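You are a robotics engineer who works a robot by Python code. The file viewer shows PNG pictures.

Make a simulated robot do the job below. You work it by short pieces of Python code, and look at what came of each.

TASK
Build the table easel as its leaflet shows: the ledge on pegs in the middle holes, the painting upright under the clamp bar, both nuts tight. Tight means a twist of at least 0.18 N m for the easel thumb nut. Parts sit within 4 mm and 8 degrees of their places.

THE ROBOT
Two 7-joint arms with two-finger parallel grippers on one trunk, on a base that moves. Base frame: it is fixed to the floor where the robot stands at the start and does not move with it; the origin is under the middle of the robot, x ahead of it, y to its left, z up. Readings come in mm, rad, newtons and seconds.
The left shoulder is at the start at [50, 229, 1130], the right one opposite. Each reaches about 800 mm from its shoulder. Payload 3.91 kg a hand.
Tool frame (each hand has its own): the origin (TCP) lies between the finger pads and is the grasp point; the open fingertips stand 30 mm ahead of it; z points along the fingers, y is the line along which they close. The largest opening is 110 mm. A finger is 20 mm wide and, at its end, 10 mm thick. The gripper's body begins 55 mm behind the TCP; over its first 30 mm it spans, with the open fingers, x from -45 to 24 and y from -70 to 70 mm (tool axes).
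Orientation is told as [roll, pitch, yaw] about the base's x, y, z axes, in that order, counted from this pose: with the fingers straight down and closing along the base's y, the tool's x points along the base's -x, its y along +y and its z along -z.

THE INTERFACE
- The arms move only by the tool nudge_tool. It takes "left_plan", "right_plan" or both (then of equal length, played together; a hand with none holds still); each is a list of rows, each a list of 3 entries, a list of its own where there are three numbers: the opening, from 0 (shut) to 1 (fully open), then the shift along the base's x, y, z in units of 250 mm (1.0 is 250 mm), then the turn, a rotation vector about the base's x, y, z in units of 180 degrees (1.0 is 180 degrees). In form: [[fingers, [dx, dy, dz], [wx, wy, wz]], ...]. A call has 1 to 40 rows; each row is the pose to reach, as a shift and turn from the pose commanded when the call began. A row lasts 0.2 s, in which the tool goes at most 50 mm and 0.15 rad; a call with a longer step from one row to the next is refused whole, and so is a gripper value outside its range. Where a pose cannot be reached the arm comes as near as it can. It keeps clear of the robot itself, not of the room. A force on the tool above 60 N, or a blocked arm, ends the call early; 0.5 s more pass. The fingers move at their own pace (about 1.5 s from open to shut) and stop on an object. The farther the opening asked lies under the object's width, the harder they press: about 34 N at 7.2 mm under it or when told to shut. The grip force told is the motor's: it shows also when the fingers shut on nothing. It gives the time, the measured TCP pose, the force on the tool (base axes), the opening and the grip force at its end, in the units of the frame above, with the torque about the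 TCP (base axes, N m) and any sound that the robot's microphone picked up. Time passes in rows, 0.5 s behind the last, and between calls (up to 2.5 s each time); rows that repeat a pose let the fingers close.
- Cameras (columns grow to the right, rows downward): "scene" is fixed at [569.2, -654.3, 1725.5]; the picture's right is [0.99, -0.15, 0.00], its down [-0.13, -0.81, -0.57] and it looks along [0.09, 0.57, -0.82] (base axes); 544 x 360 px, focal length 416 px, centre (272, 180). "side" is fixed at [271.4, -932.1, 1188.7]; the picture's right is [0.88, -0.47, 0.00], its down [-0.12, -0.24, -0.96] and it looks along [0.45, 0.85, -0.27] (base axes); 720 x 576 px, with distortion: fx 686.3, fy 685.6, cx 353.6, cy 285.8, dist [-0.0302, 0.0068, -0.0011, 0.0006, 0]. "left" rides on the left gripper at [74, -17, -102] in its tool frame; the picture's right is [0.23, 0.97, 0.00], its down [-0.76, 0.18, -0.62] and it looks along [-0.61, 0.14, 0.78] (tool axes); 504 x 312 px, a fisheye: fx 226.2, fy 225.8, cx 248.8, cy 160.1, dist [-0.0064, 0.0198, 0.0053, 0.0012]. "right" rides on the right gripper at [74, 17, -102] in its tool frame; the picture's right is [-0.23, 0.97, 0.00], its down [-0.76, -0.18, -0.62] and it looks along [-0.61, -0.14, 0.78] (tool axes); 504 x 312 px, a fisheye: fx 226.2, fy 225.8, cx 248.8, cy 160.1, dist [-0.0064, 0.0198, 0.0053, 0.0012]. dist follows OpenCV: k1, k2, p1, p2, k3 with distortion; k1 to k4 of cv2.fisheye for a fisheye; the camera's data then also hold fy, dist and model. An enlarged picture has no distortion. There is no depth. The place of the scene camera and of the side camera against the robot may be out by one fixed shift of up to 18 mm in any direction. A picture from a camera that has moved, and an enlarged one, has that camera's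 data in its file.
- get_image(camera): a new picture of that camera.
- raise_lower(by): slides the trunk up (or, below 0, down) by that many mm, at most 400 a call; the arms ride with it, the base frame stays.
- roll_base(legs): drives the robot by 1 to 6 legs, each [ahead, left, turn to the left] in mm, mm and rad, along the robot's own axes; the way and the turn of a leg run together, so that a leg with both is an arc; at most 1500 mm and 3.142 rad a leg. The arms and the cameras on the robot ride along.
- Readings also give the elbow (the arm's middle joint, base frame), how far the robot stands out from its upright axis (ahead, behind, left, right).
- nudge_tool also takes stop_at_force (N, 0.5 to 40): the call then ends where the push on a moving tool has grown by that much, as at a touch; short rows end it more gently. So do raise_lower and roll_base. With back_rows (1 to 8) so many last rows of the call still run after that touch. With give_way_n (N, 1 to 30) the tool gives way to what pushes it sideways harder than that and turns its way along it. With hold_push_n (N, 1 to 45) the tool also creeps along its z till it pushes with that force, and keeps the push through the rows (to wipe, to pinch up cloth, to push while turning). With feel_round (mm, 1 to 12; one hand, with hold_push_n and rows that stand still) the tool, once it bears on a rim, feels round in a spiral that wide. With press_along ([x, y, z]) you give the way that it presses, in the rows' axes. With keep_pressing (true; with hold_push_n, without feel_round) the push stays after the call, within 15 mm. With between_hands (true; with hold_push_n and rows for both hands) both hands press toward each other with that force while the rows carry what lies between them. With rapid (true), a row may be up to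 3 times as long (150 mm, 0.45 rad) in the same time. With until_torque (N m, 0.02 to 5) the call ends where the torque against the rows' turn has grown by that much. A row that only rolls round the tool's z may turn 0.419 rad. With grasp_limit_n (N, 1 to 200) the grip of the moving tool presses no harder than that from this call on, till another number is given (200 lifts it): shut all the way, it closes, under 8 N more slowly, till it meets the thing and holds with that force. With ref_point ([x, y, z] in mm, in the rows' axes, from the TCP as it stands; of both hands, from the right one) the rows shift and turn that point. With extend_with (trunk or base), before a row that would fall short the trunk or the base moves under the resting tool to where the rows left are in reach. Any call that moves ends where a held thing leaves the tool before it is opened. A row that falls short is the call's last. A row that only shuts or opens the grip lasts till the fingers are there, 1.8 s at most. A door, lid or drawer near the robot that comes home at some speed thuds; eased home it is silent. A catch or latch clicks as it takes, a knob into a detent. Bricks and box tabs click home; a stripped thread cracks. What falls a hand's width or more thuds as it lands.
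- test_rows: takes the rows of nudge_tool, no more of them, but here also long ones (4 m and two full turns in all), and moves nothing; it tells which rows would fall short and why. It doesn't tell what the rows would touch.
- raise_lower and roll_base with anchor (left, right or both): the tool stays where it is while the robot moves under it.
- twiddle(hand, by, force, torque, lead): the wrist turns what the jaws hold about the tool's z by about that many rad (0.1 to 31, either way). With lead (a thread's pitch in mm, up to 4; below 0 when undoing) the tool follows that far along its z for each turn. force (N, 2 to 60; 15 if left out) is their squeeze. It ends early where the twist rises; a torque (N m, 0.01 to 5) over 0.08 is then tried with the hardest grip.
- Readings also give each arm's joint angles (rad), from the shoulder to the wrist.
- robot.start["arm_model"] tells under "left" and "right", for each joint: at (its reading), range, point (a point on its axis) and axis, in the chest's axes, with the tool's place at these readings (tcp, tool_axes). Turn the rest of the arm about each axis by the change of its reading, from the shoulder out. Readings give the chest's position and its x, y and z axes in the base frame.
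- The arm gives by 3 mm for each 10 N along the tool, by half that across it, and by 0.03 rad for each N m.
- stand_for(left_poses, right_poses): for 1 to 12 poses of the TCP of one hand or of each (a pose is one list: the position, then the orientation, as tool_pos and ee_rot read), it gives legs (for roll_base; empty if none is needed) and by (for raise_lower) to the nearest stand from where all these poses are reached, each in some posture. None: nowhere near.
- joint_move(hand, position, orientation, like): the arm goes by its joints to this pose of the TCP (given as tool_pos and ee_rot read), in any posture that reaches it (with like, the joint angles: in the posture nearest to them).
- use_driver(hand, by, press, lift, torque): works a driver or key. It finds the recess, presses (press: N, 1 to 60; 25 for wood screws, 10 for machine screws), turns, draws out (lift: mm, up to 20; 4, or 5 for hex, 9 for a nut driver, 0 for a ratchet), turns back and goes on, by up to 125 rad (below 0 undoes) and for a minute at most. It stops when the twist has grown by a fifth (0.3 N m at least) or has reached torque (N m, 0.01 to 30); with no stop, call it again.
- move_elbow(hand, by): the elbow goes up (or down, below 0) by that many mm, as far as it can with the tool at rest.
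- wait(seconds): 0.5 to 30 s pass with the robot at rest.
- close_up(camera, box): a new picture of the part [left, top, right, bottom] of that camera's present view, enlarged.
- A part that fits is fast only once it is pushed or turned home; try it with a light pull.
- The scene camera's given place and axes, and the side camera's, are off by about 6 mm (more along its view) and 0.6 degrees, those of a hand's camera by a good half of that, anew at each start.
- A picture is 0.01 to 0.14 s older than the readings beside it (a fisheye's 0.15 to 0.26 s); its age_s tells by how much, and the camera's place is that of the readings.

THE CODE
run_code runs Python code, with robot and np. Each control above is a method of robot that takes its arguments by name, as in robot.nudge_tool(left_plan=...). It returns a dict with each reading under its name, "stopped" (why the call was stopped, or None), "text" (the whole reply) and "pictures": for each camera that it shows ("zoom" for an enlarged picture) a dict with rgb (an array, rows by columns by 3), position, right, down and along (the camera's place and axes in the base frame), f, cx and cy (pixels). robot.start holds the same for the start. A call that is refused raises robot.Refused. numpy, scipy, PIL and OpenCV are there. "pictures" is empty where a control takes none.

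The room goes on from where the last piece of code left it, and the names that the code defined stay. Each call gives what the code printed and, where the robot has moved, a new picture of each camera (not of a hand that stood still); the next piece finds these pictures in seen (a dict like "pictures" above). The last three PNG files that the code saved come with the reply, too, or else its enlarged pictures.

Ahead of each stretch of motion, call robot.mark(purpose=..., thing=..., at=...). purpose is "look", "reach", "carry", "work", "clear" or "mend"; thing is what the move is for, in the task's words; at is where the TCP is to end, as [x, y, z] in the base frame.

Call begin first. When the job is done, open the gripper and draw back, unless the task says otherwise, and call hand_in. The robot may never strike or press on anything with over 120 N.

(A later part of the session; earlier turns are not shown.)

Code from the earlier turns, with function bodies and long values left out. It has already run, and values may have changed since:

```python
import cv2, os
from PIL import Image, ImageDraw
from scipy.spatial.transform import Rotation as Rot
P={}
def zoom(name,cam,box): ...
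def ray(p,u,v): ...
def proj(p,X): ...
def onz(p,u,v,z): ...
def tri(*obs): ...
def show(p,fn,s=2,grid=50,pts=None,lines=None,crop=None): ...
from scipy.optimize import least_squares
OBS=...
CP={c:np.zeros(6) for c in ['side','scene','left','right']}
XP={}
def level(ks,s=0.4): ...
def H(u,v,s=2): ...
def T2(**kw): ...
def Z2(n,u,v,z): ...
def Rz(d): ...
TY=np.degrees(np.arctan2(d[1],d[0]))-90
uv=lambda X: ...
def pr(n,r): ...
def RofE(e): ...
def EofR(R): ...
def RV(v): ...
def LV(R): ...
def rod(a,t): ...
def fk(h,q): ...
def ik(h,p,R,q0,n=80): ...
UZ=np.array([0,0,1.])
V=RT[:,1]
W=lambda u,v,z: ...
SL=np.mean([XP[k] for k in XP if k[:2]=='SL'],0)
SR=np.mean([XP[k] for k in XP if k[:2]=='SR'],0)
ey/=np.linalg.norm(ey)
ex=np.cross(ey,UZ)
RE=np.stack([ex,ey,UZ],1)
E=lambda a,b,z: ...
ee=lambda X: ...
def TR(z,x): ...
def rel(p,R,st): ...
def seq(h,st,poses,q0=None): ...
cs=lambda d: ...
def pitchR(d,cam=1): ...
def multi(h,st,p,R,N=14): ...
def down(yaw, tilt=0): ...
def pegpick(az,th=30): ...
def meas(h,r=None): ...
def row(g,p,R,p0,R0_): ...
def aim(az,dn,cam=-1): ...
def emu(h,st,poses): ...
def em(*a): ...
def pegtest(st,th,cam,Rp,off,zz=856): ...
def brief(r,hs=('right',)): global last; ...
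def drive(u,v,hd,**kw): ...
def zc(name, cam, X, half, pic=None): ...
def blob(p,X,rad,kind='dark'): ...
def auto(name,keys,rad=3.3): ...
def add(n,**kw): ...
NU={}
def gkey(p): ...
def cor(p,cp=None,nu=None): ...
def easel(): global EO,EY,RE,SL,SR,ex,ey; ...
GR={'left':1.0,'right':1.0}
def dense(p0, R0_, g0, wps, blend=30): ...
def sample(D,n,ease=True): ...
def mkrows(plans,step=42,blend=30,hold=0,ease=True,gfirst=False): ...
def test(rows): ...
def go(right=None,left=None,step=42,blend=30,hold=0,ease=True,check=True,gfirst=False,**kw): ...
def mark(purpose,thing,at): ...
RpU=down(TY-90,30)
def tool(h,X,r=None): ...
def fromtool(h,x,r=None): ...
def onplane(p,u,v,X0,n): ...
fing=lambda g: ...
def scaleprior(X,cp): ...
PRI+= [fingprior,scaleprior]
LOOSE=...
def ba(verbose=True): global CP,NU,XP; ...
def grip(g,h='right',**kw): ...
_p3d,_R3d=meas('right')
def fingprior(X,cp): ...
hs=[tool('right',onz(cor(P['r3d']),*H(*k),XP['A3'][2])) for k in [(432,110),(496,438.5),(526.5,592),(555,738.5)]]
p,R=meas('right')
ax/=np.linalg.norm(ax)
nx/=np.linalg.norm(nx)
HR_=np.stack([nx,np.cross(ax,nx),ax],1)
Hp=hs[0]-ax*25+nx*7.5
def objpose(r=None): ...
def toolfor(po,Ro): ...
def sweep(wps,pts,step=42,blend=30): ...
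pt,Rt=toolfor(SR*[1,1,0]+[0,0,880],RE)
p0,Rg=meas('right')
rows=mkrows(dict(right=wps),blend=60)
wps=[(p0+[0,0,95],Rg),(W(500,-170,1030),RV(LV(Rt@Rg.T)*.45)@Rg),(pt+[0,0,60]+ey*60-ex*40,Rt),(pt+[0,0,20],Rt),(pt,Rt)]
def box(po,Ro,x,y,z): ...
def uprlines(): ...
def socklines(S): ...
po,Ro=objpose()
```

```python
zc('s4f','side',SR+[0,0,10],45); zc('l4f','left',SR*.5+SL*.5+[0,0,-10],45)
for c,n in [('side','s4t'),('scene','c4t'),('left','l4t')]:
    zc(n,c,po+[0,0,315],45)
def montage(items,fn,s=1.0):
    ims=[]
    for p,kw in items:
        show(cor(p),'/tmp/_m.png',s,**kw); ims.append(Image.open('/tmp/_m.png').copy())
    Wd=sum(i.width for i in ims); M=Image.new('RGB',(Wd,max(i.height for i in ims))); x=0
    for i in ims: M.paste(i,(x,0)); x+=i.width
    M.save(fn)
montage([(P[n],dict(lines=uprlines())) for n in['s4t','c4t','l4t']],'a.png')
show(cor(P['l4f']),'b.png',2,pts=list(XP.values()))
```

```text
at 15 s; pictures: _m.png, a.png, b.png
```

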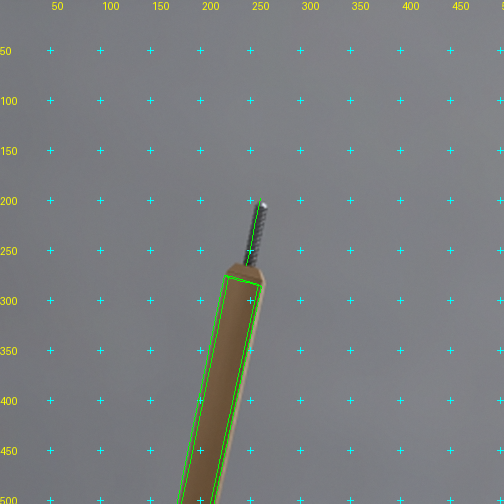

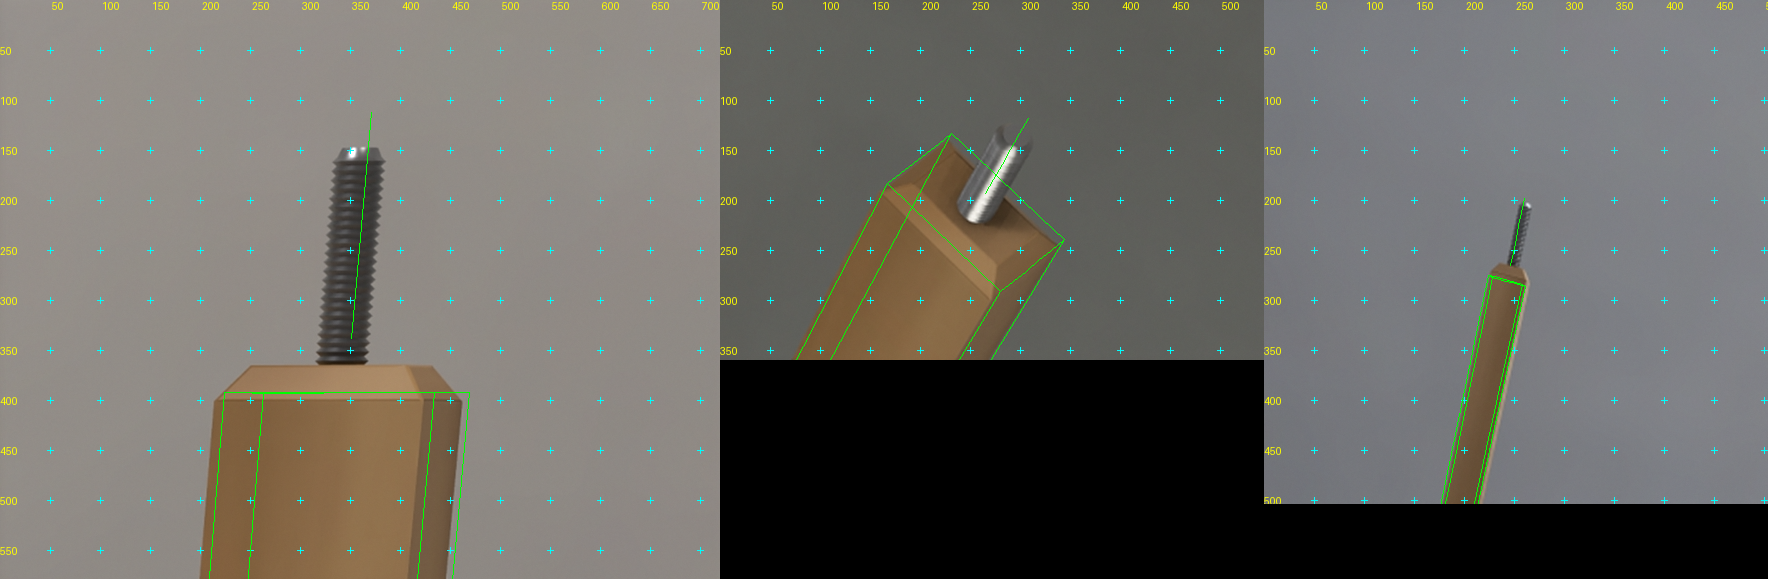

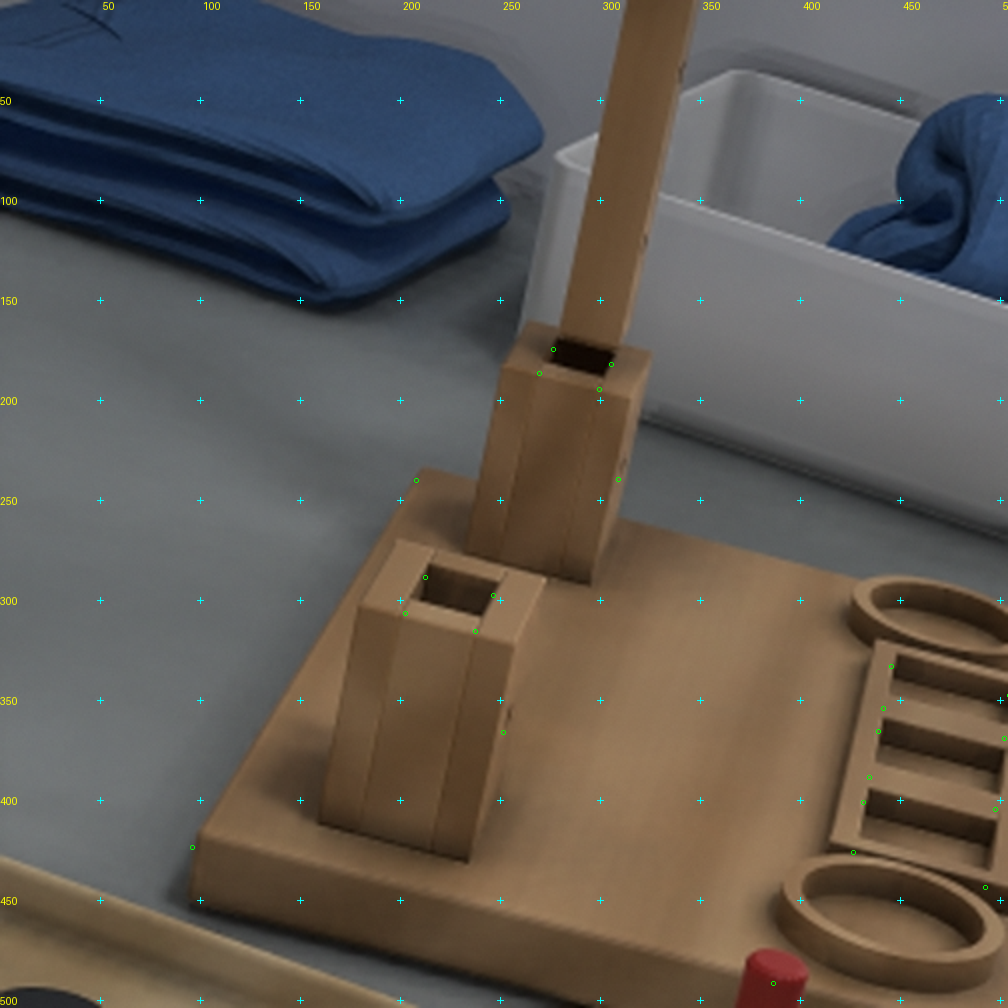

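```python
def montage(items,fn,s=1.0):
    ims=[]
    for p,kw in items:
        show(cor(p),'_m.png',s,**kw); ims.append(Image.open('_m.png').copy()); os.remove('_m.png')
    Wd=sum(i.width for i in ims); M=Image.new('RGB',(Wd,max(i.height for i in ims))); x=0
    for i in ims: M.paste(i,(x,0)); x+=i.width
    M.save(fn)
add('l4f',SLbl=(411,599),SLbr=(431,563),SLfr=(499,581),SLfl=(481,618),SRbl=(546,362),SRbr=(559,337),SRfr=(617,353),SRfl=(605,377),bBR=(422,467),bBL=(198,835),HL=(510,713),F3br=(896,654),F2br=(883,718),F1br=(868,788),P1=(777,967))
add('s4f',**{k:(u/1.5*2,v/1.5*2) for k,(u,v) in dict(SRfl=(350,544),SRfr=(648,613),SRbr=(705,546),SRbl=(412,483)).items()})
LOOSE[gkey(P['l4f'])]=np.array([1.5,1.5,1.5,.004,.004,.004])
ba(False); easel()
c=lambda n:cor(P[n])
tip,e=tri((c('s4t'),361,148),(c('c4t'),297,135),(c('l4t'),261,203)); print('tip',ee(tip),e)
root,e=tri((c('s4t'),342,365),(c('c4t'),256,207),(c('l4t'),249,267)); print('root',ee(root),e)
po,Ro=objpose(); print('model foot',ee(po),'root',ee(po+Ro@[0,0,308]))
# left edge/back edge in left view, front face plane
for q in [(562,330),(579,240),(623,0)]: print('back edge',ee(onplane(c('l4f'),*H(*q),E(0,-83,0),ey)))
for q in [(622,335),(641,240),(690,0)]: print('front edge',ee(onplane(c('l4f'),*H(*q),E(0,-83,0),ey)))
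for a in (-7.5,-8.5,-9.5): print(a,'hole0',ee(onplane(c('s4f'),*H(516,205,1.5),E(a,0,0),ex)),'corner',ee(onplane(c('s4f'),*H(346,452,1.5),E(a,0,0),ex)),ee(onplane(c('s4f'),*H(641,520,1.5),E(a,0,0),ex)))
```

```text
cost 51.39524427183332 shift [ 6.14  7.17 -5.44]
side [ 0.68  2.47 12.5 ] [-0.21  0.04  0.01]
scene [ 6.98 -2.99 12.18] [0.39 0.38 0.03]
left [-3.46 -0.68 -1.19] [ 0.15 -0.08  0.01]
right [-0.59 -1.22 -4.51] [ 0.07 -0.09 -0.14]
left [ 280.1  404.  1159.7] [ 0.13  0.51 -0.26] [-0.06 -0.01 -0.02]
left [ 430.6  151.  1171.7] [-0.09 -0.04 -0.04] [ 0.06 -0.    0.  ]
left [ 528.2  104.1 1172.5] [ 0.03 -0.27  1.12] [-0.15 -0.03  0.01]
right [ 290.5 -184.1 1222.7] [-0.03  0.04 -0.05] [-0.   -0.02  0.  ]
right [483.1 207.5 967.7] [ 0.05 -0.09 -0.  ] [0.02 0.   0.01]
right [ 483.5  210.9 1029.5] [-1.09 -0.48  1.53] [-0.   -0.02  0.01]
right [ 485.9 -256.9 1223.2] [-0.15  0.18  0.02] [-0.02  0.05 -0.12]
bFL [ 468.05 -421.29  817.67] {'cb': 1.1, 'rb': 1.0}
SLbr [ 631.79 -439.17  871.34] {'lp': 1.4, 'cp': 0.7}
HL [ 604.87 -432.17  845.92] {'cb': 0.6, 'lp': 0.7, 'l4f': 1.1}
cup2 [ 786.92 -284.97  848.64] {'cp': 0.7, 'l2b': 1.2}
span 189.9860002525415 z 871.4313882426593 871.4717132476896
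27.888529398692675 [ 760.67 -323.58    0.  ]
tip [  -0.17  -94.75 1211.48] [0.5, 0.6, 0.5]
root [  -0.66  -94.84 1187.57] [0.4, 0.3, 0.3]
model foot [  0.18 -95.44 879.53] root [   0.73  -94.96 1187.53]
back edge [  5.3  -83.   880.47]
back edge [  5.81 -83.   903.96]
back edge [  7.42 -83.   963.84]
front edge [-10.   -83.   883.18]
front edge [ -9.53 -83.   907.96]
front edge [ -8.65 -83.   967.91]
-7.5 hole0 [ -7.5  -93.92 903.19] corner [ -7.5  -81.97 879.13] [  -7.5  -105.91  879.14]
-8.5 hole0 [ -8.5  -94.21 903.59] corner [ -8.5  -82.29 879.57] [  -8.5  -106.19  879.57]
-9.5 hole0 [ -9.5  -94.51 903.99] corner [ -9.5 -82.6 880. ] [  -9.5  -106.47  880.01]
at 15 s; pictures: none, as the robot has not moved
```

```python
p,R=meas('right'); foot=E(-2.0,-94.5,879.5)
dR=RV(-ey*np.radians(.26)+UZ*np.radians(-.39))
def about(p,R,c,dR,shift): return c+dR@(p-c)+shift,dR@R
p1,R1=about(p,R,foot,dR,ex*2.0-ey*.5)
r=go(right=[(p1-[0,0,3],R1),(p1-[0,0,61],R1)],step=5,blend=0,ease=False,stop_at_force=8)
show(cor(zc('a','side',SR+[0,0,0],60)),'a.png',1.2)
```

```text
13 rows
right p [ 792.2 -415.8  948.5] uv [ 645.86 -619.14  948.5 ] E [-15.27 -96.26 948.5 ] rot [ -0.11 -60.68  27.9 ] F [2.7, -0.4, 1.0] T [-0.02, -0.11, -0.01] gap 23.4 grip 33.7
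   q [1.925, 1.447, -2.243, 1.812, -2.199, 0.234, -2.491] elbow uv [ 206.26 -729.38 1137.  ]
   stopped: None | t 18.4 chest [156.6, -158.5, 1130.0]
   > right joints allow a turn about the tool's z of: [5.585, -0.698]
at 18 s; pictures: scene, right, side, a.png
```

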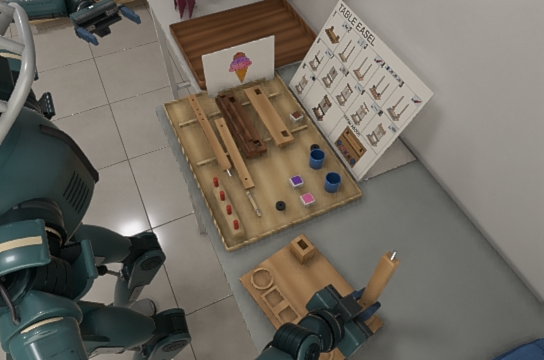

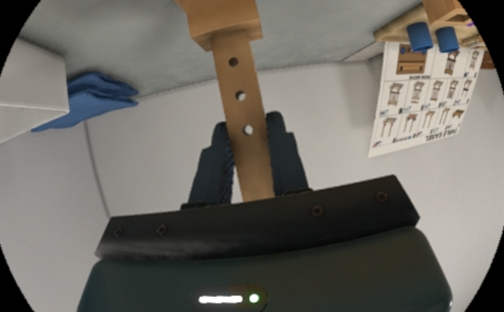

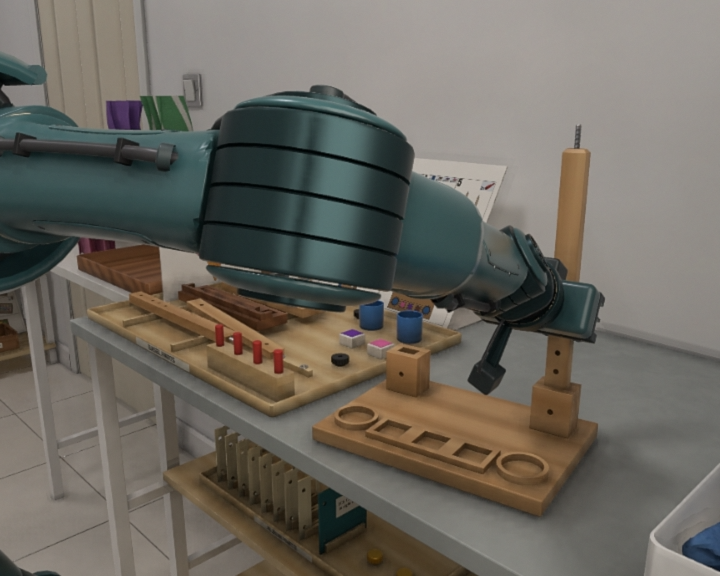

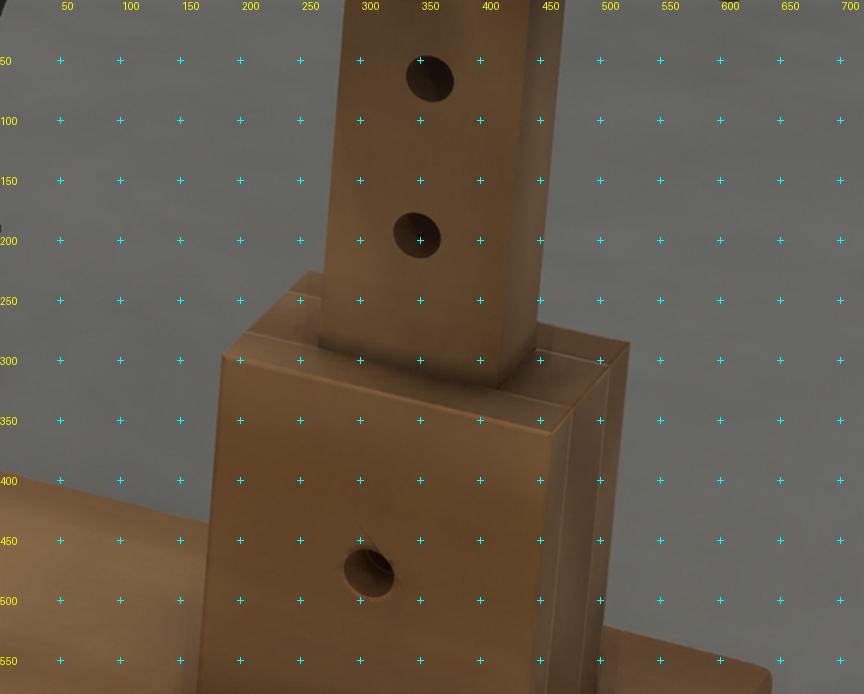

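```python
print('hole1',ee(onplane(c('a'),*H(417,235,1.2),E(-7.5,0,0),ex)),'socket hole',ee(onplane(c('a'),*H(369,573,1.2),E(-17.3,0,0),ex)),ee(XP['HR']))
p,R=meas('right'); uB=uv(XP['B3'])[0]
mark('clear','upright',p-R[:,2]*70)
grip(.34)
p,R=meas('right')
wps=[(p-R[:,2]*75,R,.34),(W(520,-430,1060),RV(LV(RpU@R.T)*.3)@R,.32),(W(530,-130,1020),RV(LV(RpU@R.T)*.75)@R,.3),(W(uB,55,925),RpU,.29),(W(uB,55,868),RpU,.29)]
mark('reach','upright',W(uB,55,842))
go(right=wps,blend=50,hold=3)
show(cor(zc('r5','right',XP['B2'],65)),'a.png',2,pts=list(XP.values()))
```

```text
hole1 [ -7.5  -94.47 890.16] socket hole [-17.3  -94.9  845.56] [-17.19 -94.69 845.81]
right p [ 791.2 -416.2  946.7] uv [ 644.79 -619.25  946.7 ] E [-16.34 -96.14 946.7 ] rot [  0.34 -60.33  27.44] F [-1.3, -0.2, 0.5] T [-0.03, 0.02, 0.02] gap 37.4 grip 0.0
   q [1.932, 1.445, -2.253, 1.808, -2.168, 0.236, -2.513] elbow uv [ 206.13 -729.86 1136.6 ]
   stopped: None | t 18.9 chest [156.6, -158.5, 1130.0]
   > right joints allow a turn about the tool's z of: [5.585, -0.698]
25 rows
right p [517.6 209.1 868.2] uv [555.28  57.4  868.2 ] E [ 34.32 584.51 868.2 ] rot [  0.    29.68 -73.63] F [-1.1, 0.1, 0.4] T [0.0, -0.03, 0.01] gap 32.0 grip 0.1
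   q [1.428, -0.318, -1.723, 0.913, -1.407, 0.92, -0.421] elbow uv [ 440.91 -310.83 1085.1 ]
   stopped: None | t 24.0 chest [157.3, -157.8, 1128.9]
   > right joints allow a turn about the tool's z of: [3.491, -2.443]
at 24 s; pictures: scene, right, side, a.png
```

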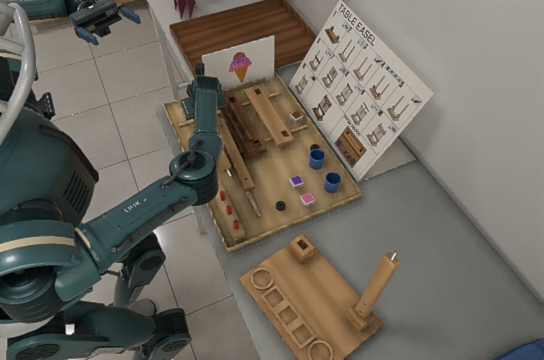

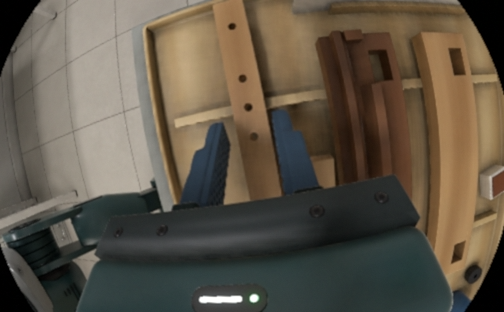

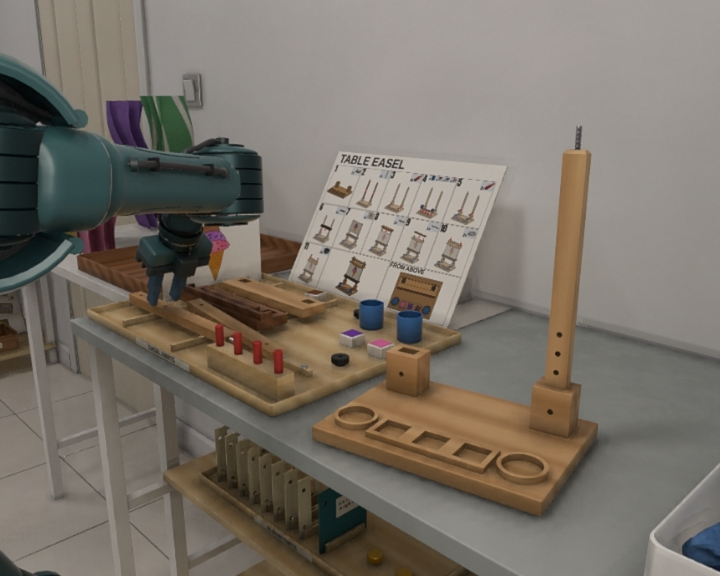

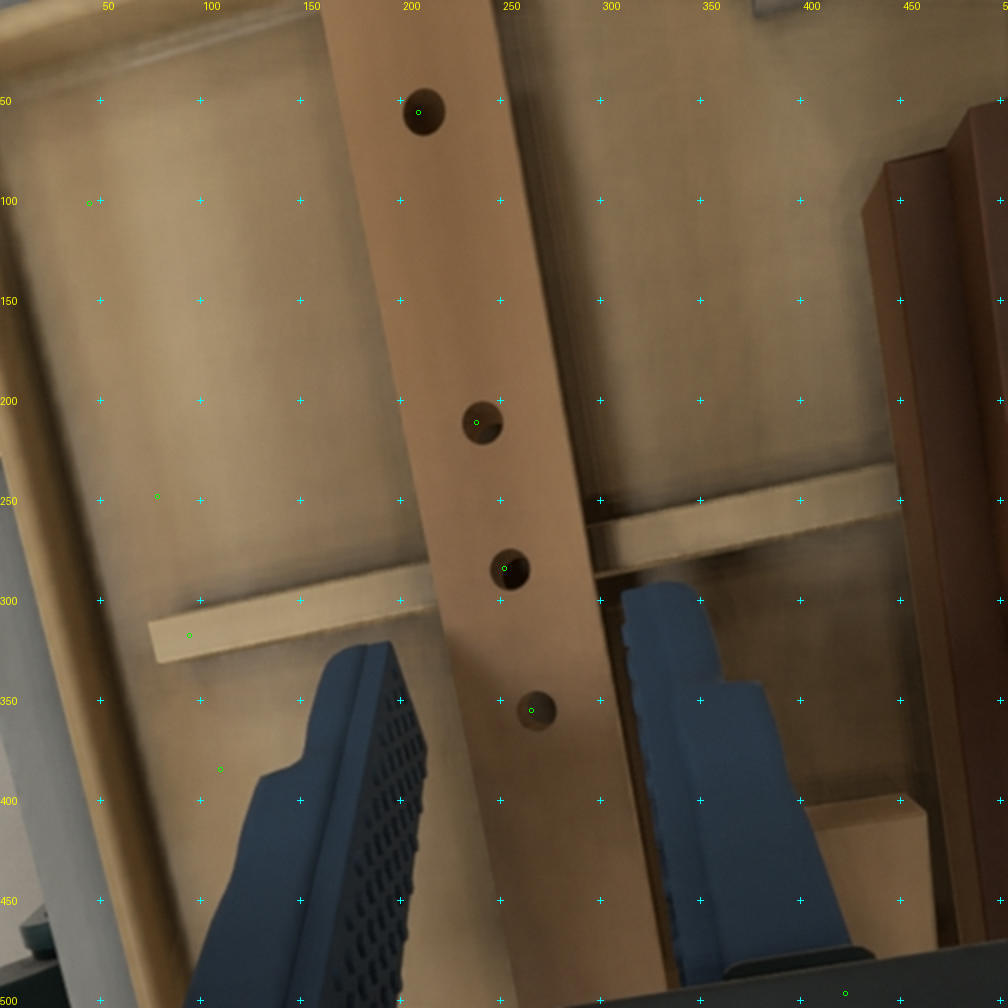

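```python
hs0=[onz(c('r5'),*H(*k),XP['B3'][2]) for k in [(424,112),(482.5,423),(510,569.5),(537,711)]]; print([uv(x) for x in hs0])
ub=np.mean([uv(x)[0] for x in hs0])
go(right=[(W(ub,57.5,843),RpU,.275)],step=10,blend=0)
grip(0)
show(cor(zc('r5b','right',XP['B2'],60)),'a.png',2,pts=list(XP.values()))
```

```text
[array([556.6 , 154.36, 833.61]), array([556.51, 110.31, 833.61]), array([556.46,  88.33, 833.61]), array([556.48,  66.28, 833.61])]
4 rows
right p [518.9 208.3 843.4] uv [556.31  56.27 843.4 ] E [ 35.1 583.2 843.4] rot [  0.    30.25 -73.57] F [-0.2, 0.1, 0.0] T [-0.01, 0.0, 0.0] gap 31.0 grip 0.1
   q [1.372, -0.325, -1.74, 0.874, -1.419, 0.881, -0.459] elbow uv [ 436.74 -309.42 1068.5 ]
   stopped: None | t 25.1 chest [157.3, -157.8, 1128.9]
   > right joints allow a turn about the tool's z of: [3.491, -2.443]
right p [518.7 208.4 843.5] uv [556.14  56.42 843.5 ] E [ 34.97 583.38 843.5 ] rot [  0.    30.25 -73.91] F [-0.1, -0.7, -0.1] T [0.04, 0.03, 0.0] gap 23.3 grip 34.1
   q [1.374, -0.323, -1.742, 0.878, -1.421, 0.878, -0.45] elbow uv [ 439.39 -307.06 1069.  ]
   stopped: None | t 25.7 chest [157.3, -157.8, 1128.9]
   > right joints allow a turn about the tool's z of: [3.491, -2.443]
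at 26 s; pictures: scene, right, side, a.png
```

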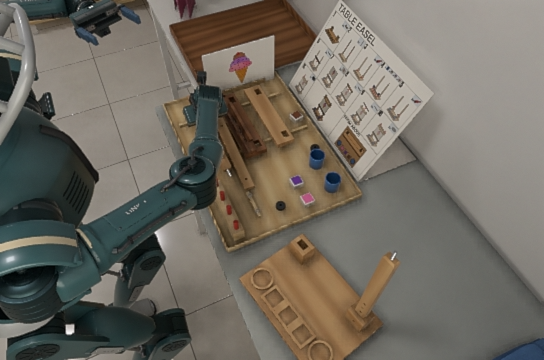

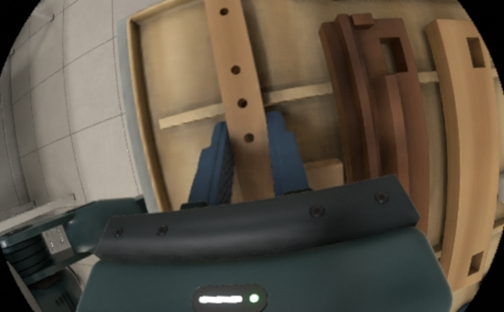

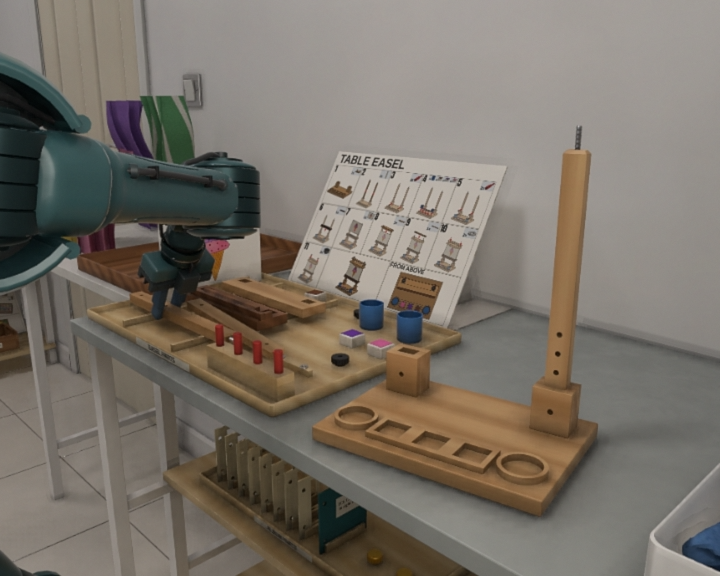

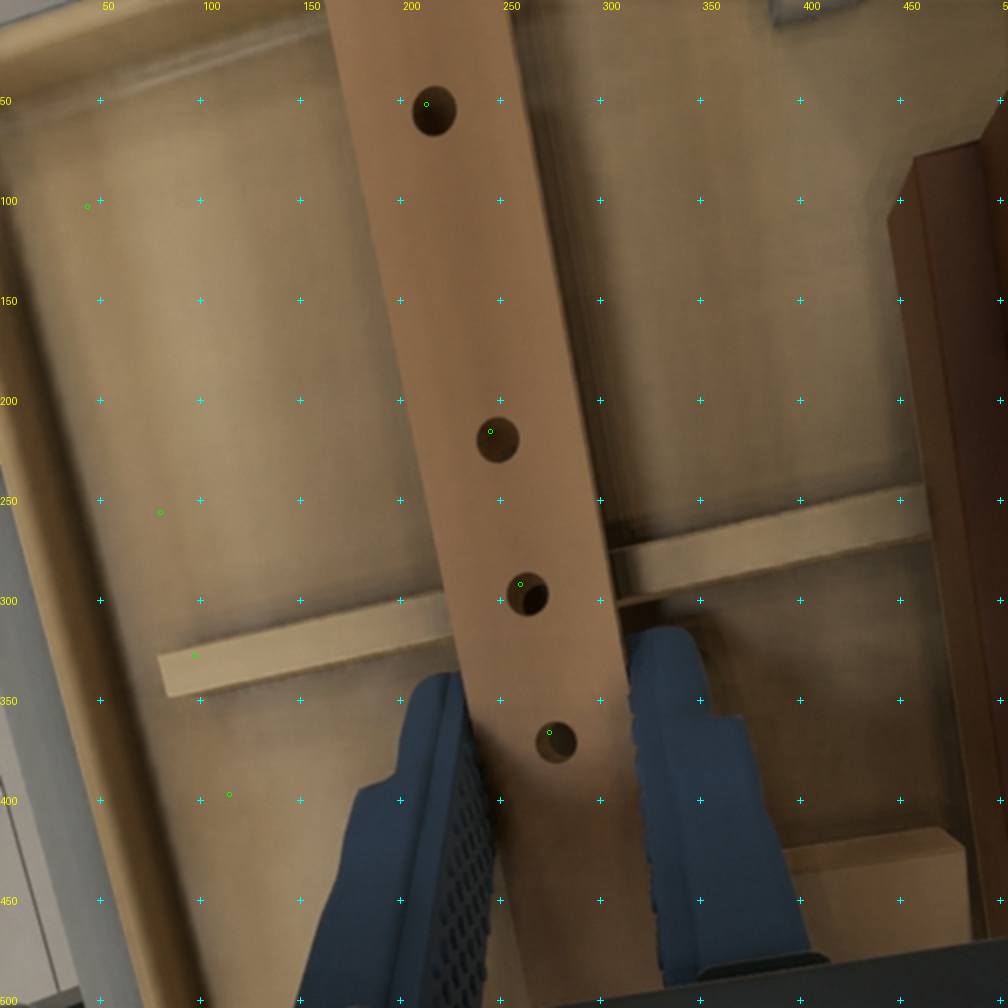

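```python
hs=[tool('right',onz(cor(P['r5b']),*H(*k),XP['B3'][2])) for k in [(434,110.5),(498,439.5),(528,594),(556,742)]]
print(np.array(hs))
p,R=meas('right')
ax=(hs[3]-hs[0]); ax/=np.linalg.norm(ax); nx=R.T@(-UZ); nx-=ax*(nx@ax); nx/=np.linalg.norm(nx)
HR_=np.stack([nx,np.cross(ax,nx),ax],1); Hp=hs[0]-ax*25+nx*7.5
pt,Rt=toolfor(SL*[1,1,0]+[0,0,881]+ex*1,RE)
p0,Rg=meas('right')
wps=[(p0+[0,0,95],Rg),(W(530,-140,1030),RV(LV(Rt@Rg.T)*.5)@Rg),(pt+[0,0,50]+ey*50-ex*15,Rt),(pt+[0,0,20],Rt),(pt,Rt)]
sweep(wps,[(0,0,0),(0,0,335)],blend=50)
mark('carry','upright',pt-[0,0,60])
r=go(right=wps,blend=50,hold=3,step=38)
if r:
    po,Ro=objpose(); print(ee(po),np.degrees(LV(RE.T@Ro)))
    zc('s6','side',SL+[0,0,10],45); zc('c6','scene',SL+[0,0,10],60); zc('l6','left',SL+[0,0,10],45)
    for n,f in [('s6','a'),('c6','b'),('l6','c')]: show(c(n),f+'.png',1.5,lines=uprlines()+socklines('SL'))
```

```text
[[78.91  0.44 57.47]
 [40.6   0.4  35.13]
 [21.45  0.37 23.96]
 [ 2.35  0.22 12.82]]
[556.  56. 904.] [array([556., 178., 886.]), array([ 556., -157.,  887.])]
[553.  31. 950.] [array([544., 151., 924.]), array([ 572., -182.,  949.])]
[548.  -3. 966.] [array([530., 113., 927.]), array([ 591., -211.,  988.])]
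[544. -36. 982.] [array([518.,  73., 929.]), array([ 606., -235., 1029.])]
[539. -70. 997.] [array([508.,  30., 932.]), array([ 617., -254., 1071.])]
[ 535. -103. 1013.] [array([501., -14., 935.]), array([ 623., -270., 1113.])]
[ 533. -138. 1026.] [array([499., -61., 936.]), array([ 626., -284., 1152.])]
[ 538. -178. 1034.] [array([ 507., -113.,  933.]), array([ 630., -300., 1182.])]
[ 546. -220. 1037.] [array([ 521., -168.,  928.]), array([ 633., -316., 1207.])]
[ 555. -262. 1041.] [array([ 537., -224.,  925.]), array([ 631., -332., 1228.])]
[ 564. -304. 1045.] [array([ 556., -278.,  925.]), array([ 624., -348., 1246.])]
[ 572. -346. 1049.] [array([ 577., -332.,  927.]), array([ 612., -365., 1258.])]
[ 588. -397. 1043.] [array([ 603., -392.,  920.]), array([ 608., -396., 1255.])]
[ 606. -432. 1003.] [array([ 623., -429.,  881.]), array([ 623., -429., 1216.])]
27 rows
right p [ 702.4 -247.2 1003.3] uv [ 606.33 -432.25 1003.3 ] E [ -15.78   94.77 1003.3 ] rot [  0.46 -59.7   27.33] F [0.3, 0.4, -0.8] T [-0.04, 0.03, 0.0] gap 23.3 grip 34.1
   q [1.915, 1.196, -2.082, 2.269, -2.651, 0.827, -1.754] elbow uv [ 279.77 -707.29 1169.  ]
   stopped: None | t 31.4 chest [156.2, -158.0, 1131.5]
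   > right joints allow a turn about the tool's z of: [6.283, -1.571]
[  1.52  95.72 881.18] [ 0.37  0.04 -0.16]
at 31 s; pictures: scene, right, side, a.png, b.png, c.png
```

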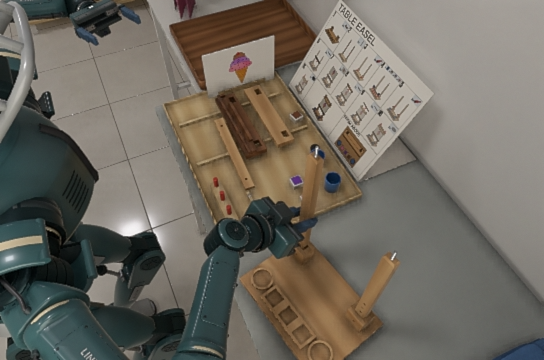

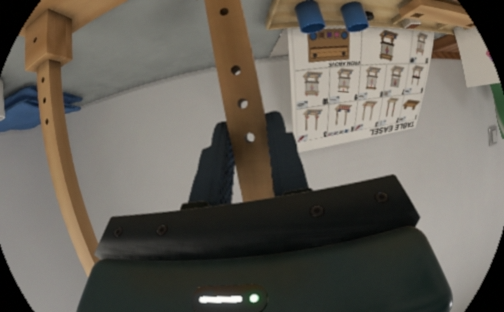

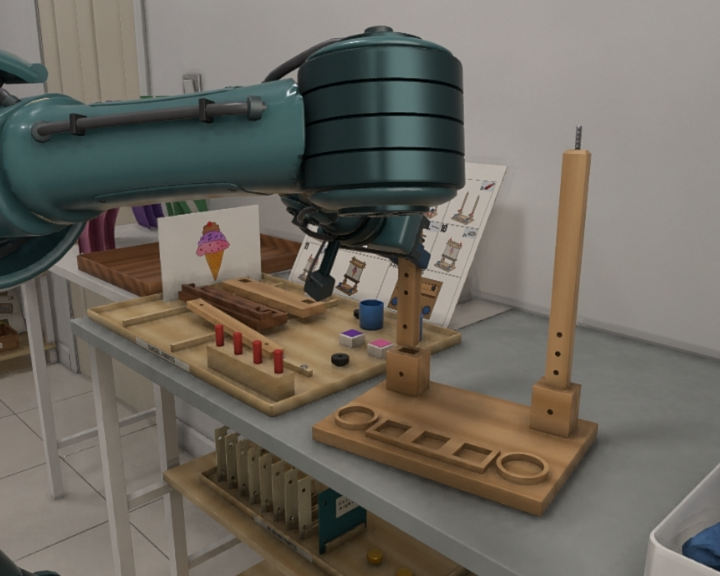

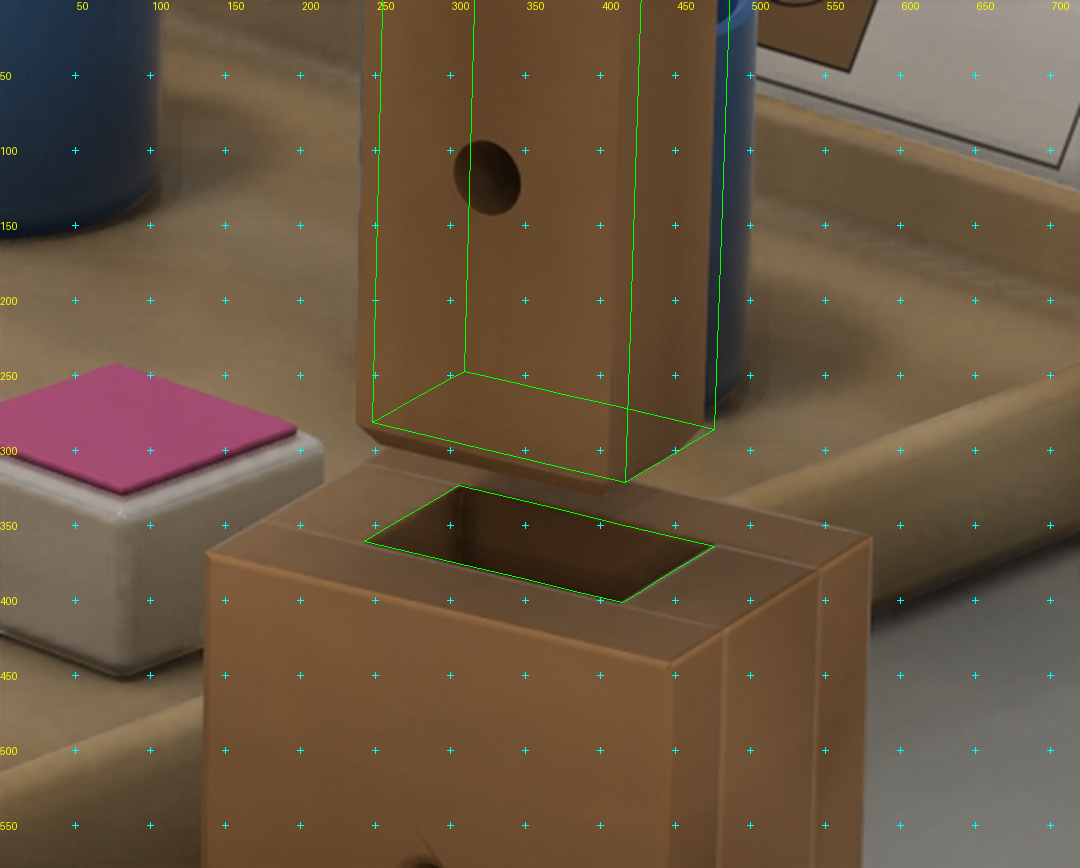

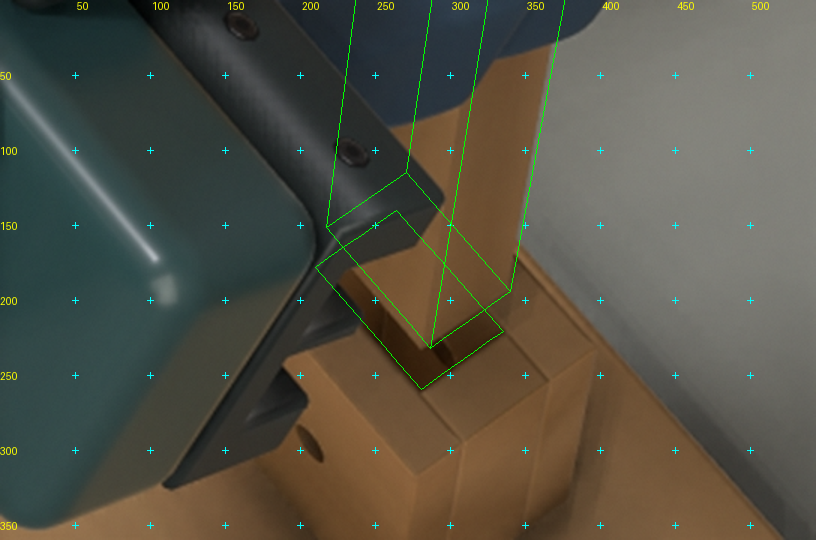

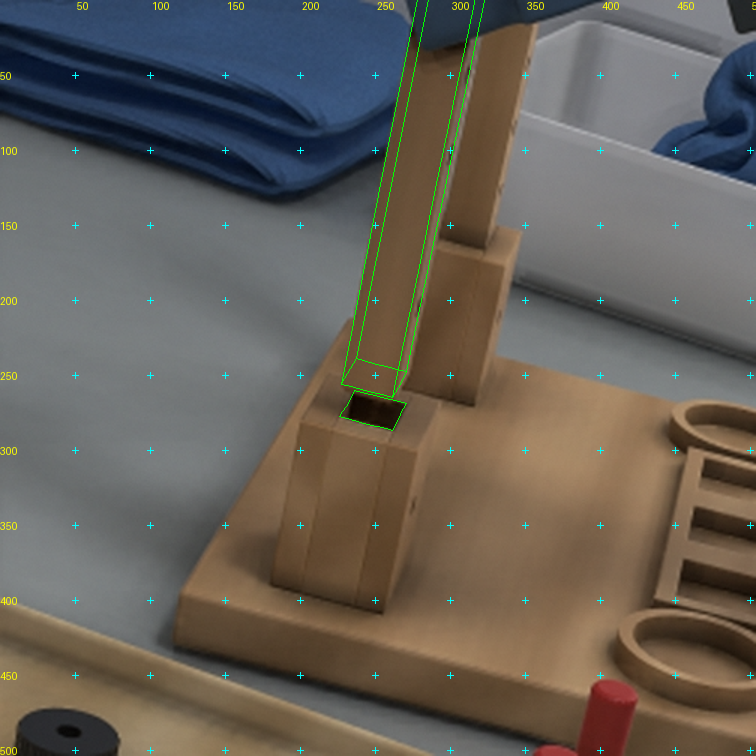

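```python
X,e=tri((c('s6'),*H(607,480,1.5)),(c('c6'),*H(422,350,1.5))); print('front right corner',ee(X),e)
X2,e=tri((c('s6'),*H(704,425,1.5)),(c('c6'),*H(508,289,1.5))); print('back right',ee(X2),e)
print('fl',ee(onz(c('s6'),*H(356,424,1.5),X[2])), 'hole',ee(onplane(c('s6'),*H(487,177,1.5),X,ex)))
print([ee(XP[k]) for k in XP if k[:2]=='SL'])
```

```text
front right corner [ -7.48  84.37 881.56] [0.2, 0.2]
back right [  8.75  84.44 881.33] [0.2, 0.2]
fl [ -7.81 108.21 881.56] hole [ -7.48  96.46 905.32]
[array([  7.73, 107.21, 871.5 ]), array([  7.74,  82.79, 871.34]), array([ -7.69,  82.78, 871.41]), array([ -7.78, 107.2 , 871.48])]
at 31 s; pictures: none, as the robot has not moved
```

```python
p,R=meas('right'); foot=E(0.4,96.35,881)
p1,R1=about(p,R,foot,RV(-ex*np.radians(.3)+UZ*np.radians(.15)),-ex*.4-ey*1.35)
r=go(right=[(p1-[0,0,3],R1),(p1-[0,0,61.5],R1)],step=5,blend=0,ease=False,stop_at_force=8)
show(cor(zc('a','side',SL+[0,0,0],60)),'a.png',1.2)
print('peg base',uv(onplane(c('sp'),*H(512,674),XP['P1'],V)),uv(XP['P1']))
```

```text
13 rows
right p [ 702.5 -248.9  943. ] uv [ 605.95 -433.91  943.  ] E [-16.48  93.22 943.  ] rot [ -0.63 -59.99  28.3 ] F [-1.7, 1.4, 3.5] T [0.15, 0.0, 0.05] gap 23.3 grip 33.6
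   q [1.454, 1.204, -1.787, 2.218, -2.875, 0.827, -1.749] elbow uv [ 281.83 -706.64 1110.  ]
   stopped: None | t 34.5 chest [155.7, -157.7, 1131.0]
   > right joints allow a turn about the tool's z of: [6.283, -1.222]
peg base [ 507.69 -309.18  839.85] [ 507.8  -309.18  868.51]
at 35 s; pictures: scene, right, side, a.png
```

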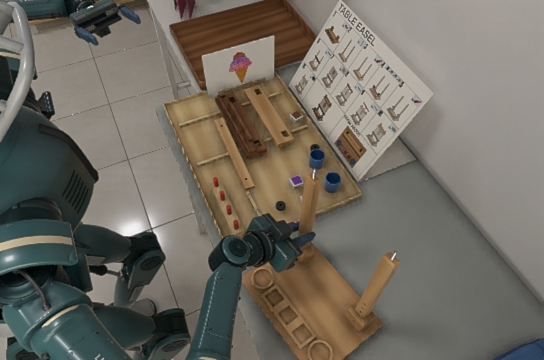

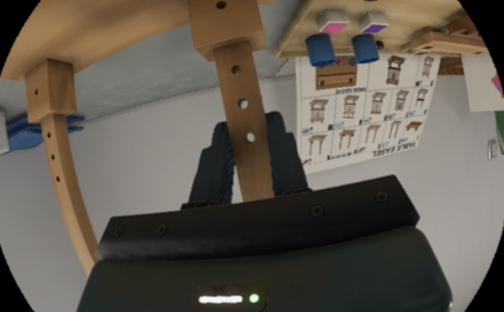

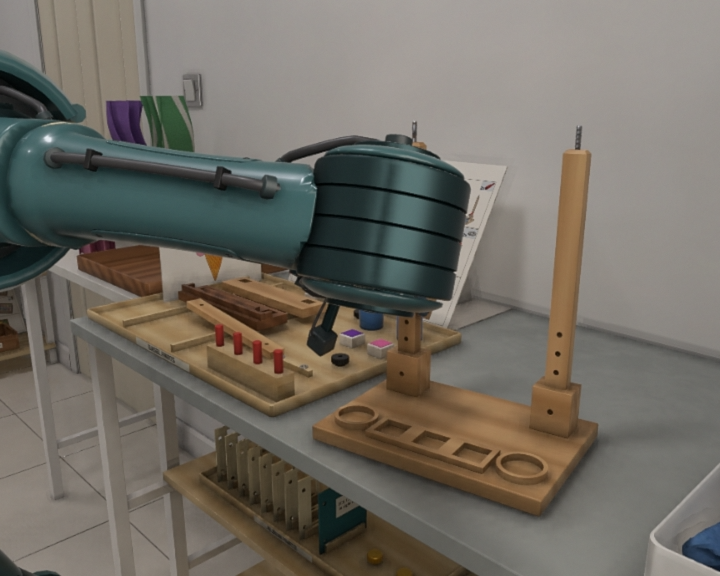

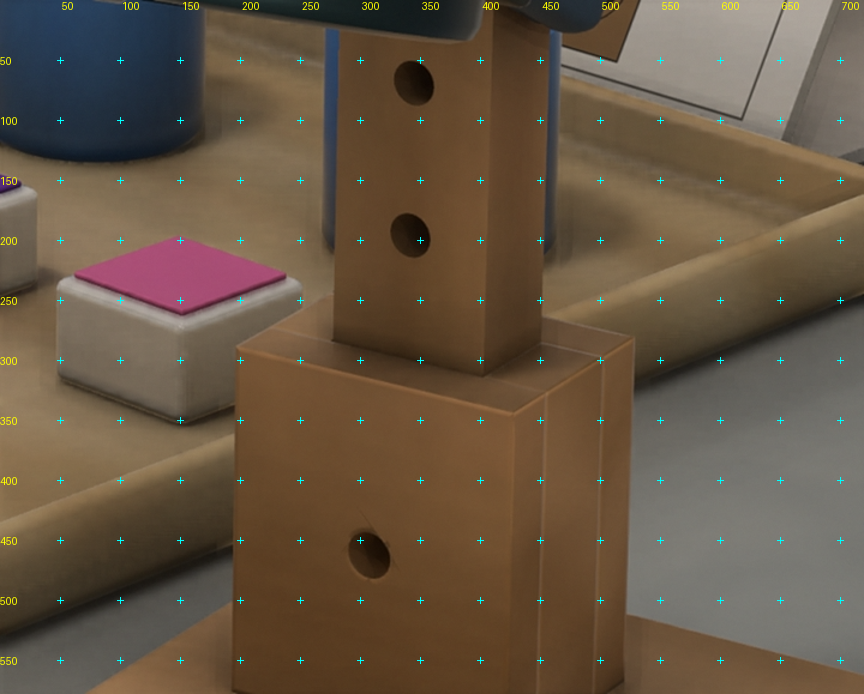

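```python
print('hole1',ee(onplane(c('a'),*H(410,235,1.2),E(-7.5,0,0),ex)),'socket hole',ee(onplane(c('a'),*H(369,555,1.2),E(-17.3,0,0),ex)),ee(XP['HL']))
p,R=meas('right')
mark('clear','upright',p-R[:,2]*60)
grip(.34)
p,R=meas('right'); RpP=down(TY-90,45)
pg=XP['P1']*[1,1,0]-V*13+[0,0,872.3]
wps=[(p-R[:,2]*65,R,.34),(W(510,-375,975),RV(LV(RpP@R.T)*.6)@R,.28),(pg+[0,0,60],RpP,.22),(pg+[0,0,34],RpP,.22)]
mark('reach','peg',pg)
r=go(right=wps,blend=40,hold=3)
if r:
    zc('r7','right',XP['P1'],50); zc('s7','side',XP['P1'],60)
    show(c('r7'),'a.png',2,pts=list(XP.values()));show(c('s7'),'b.png',1.5,pts=list(XP.values()),lines=fing(25))
```

```text
hole1 [ -7.5   94.54 889.8 ] socket hole [-17.3   94.31 846.18] [-17.19  95.14 845.92]
right p [ 702.5 -249.1  942.8] uv [ 605.9 -434.1  942.8] E [-16.58  93.04 942.8 ] rot [ -0.63 -59.99  28.3 ] F [0.1, 0.1, 0.6] T [-0.01, 0.03, -0.02] gap 36.9 grip 0.1
   q [1.454, 1.204, -1.789, 2.22, -2.875, 0.827, -1.747] elbow uv [ 281.83 -706.64 1110.  ]
   stopped: None | t 35.5 chest [155.7, -157.4, 1131.2]
   > right joints allow a turn about the tool's z of: [6.283, -1.222]
24 rows
right p [ 575.7 -168.9  907.9] uv [ 506.3  -321.89  907.9 ] E [-91.14 223.24 907.9 ] rot [  0.06  45.26 -73.63] F [-0.6, 0.5, 0.9] T [-0.01, 0.01, 0.02] gap 24.6 grip 0.0
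   q [1.312, 1.058, -1.564, 1.995, -1.182, 0.834, -0.899] elbow uv [ 316.96 -687.32 1087.7 ]
   stopped: None | t 40.5 chest [155.7, -157.4, 1131.6]
   > right joints allow a turn about the tool's z of: [4.538, -2.094]
at 41 s; pictures: scene, right, side, a.png, b.png
```

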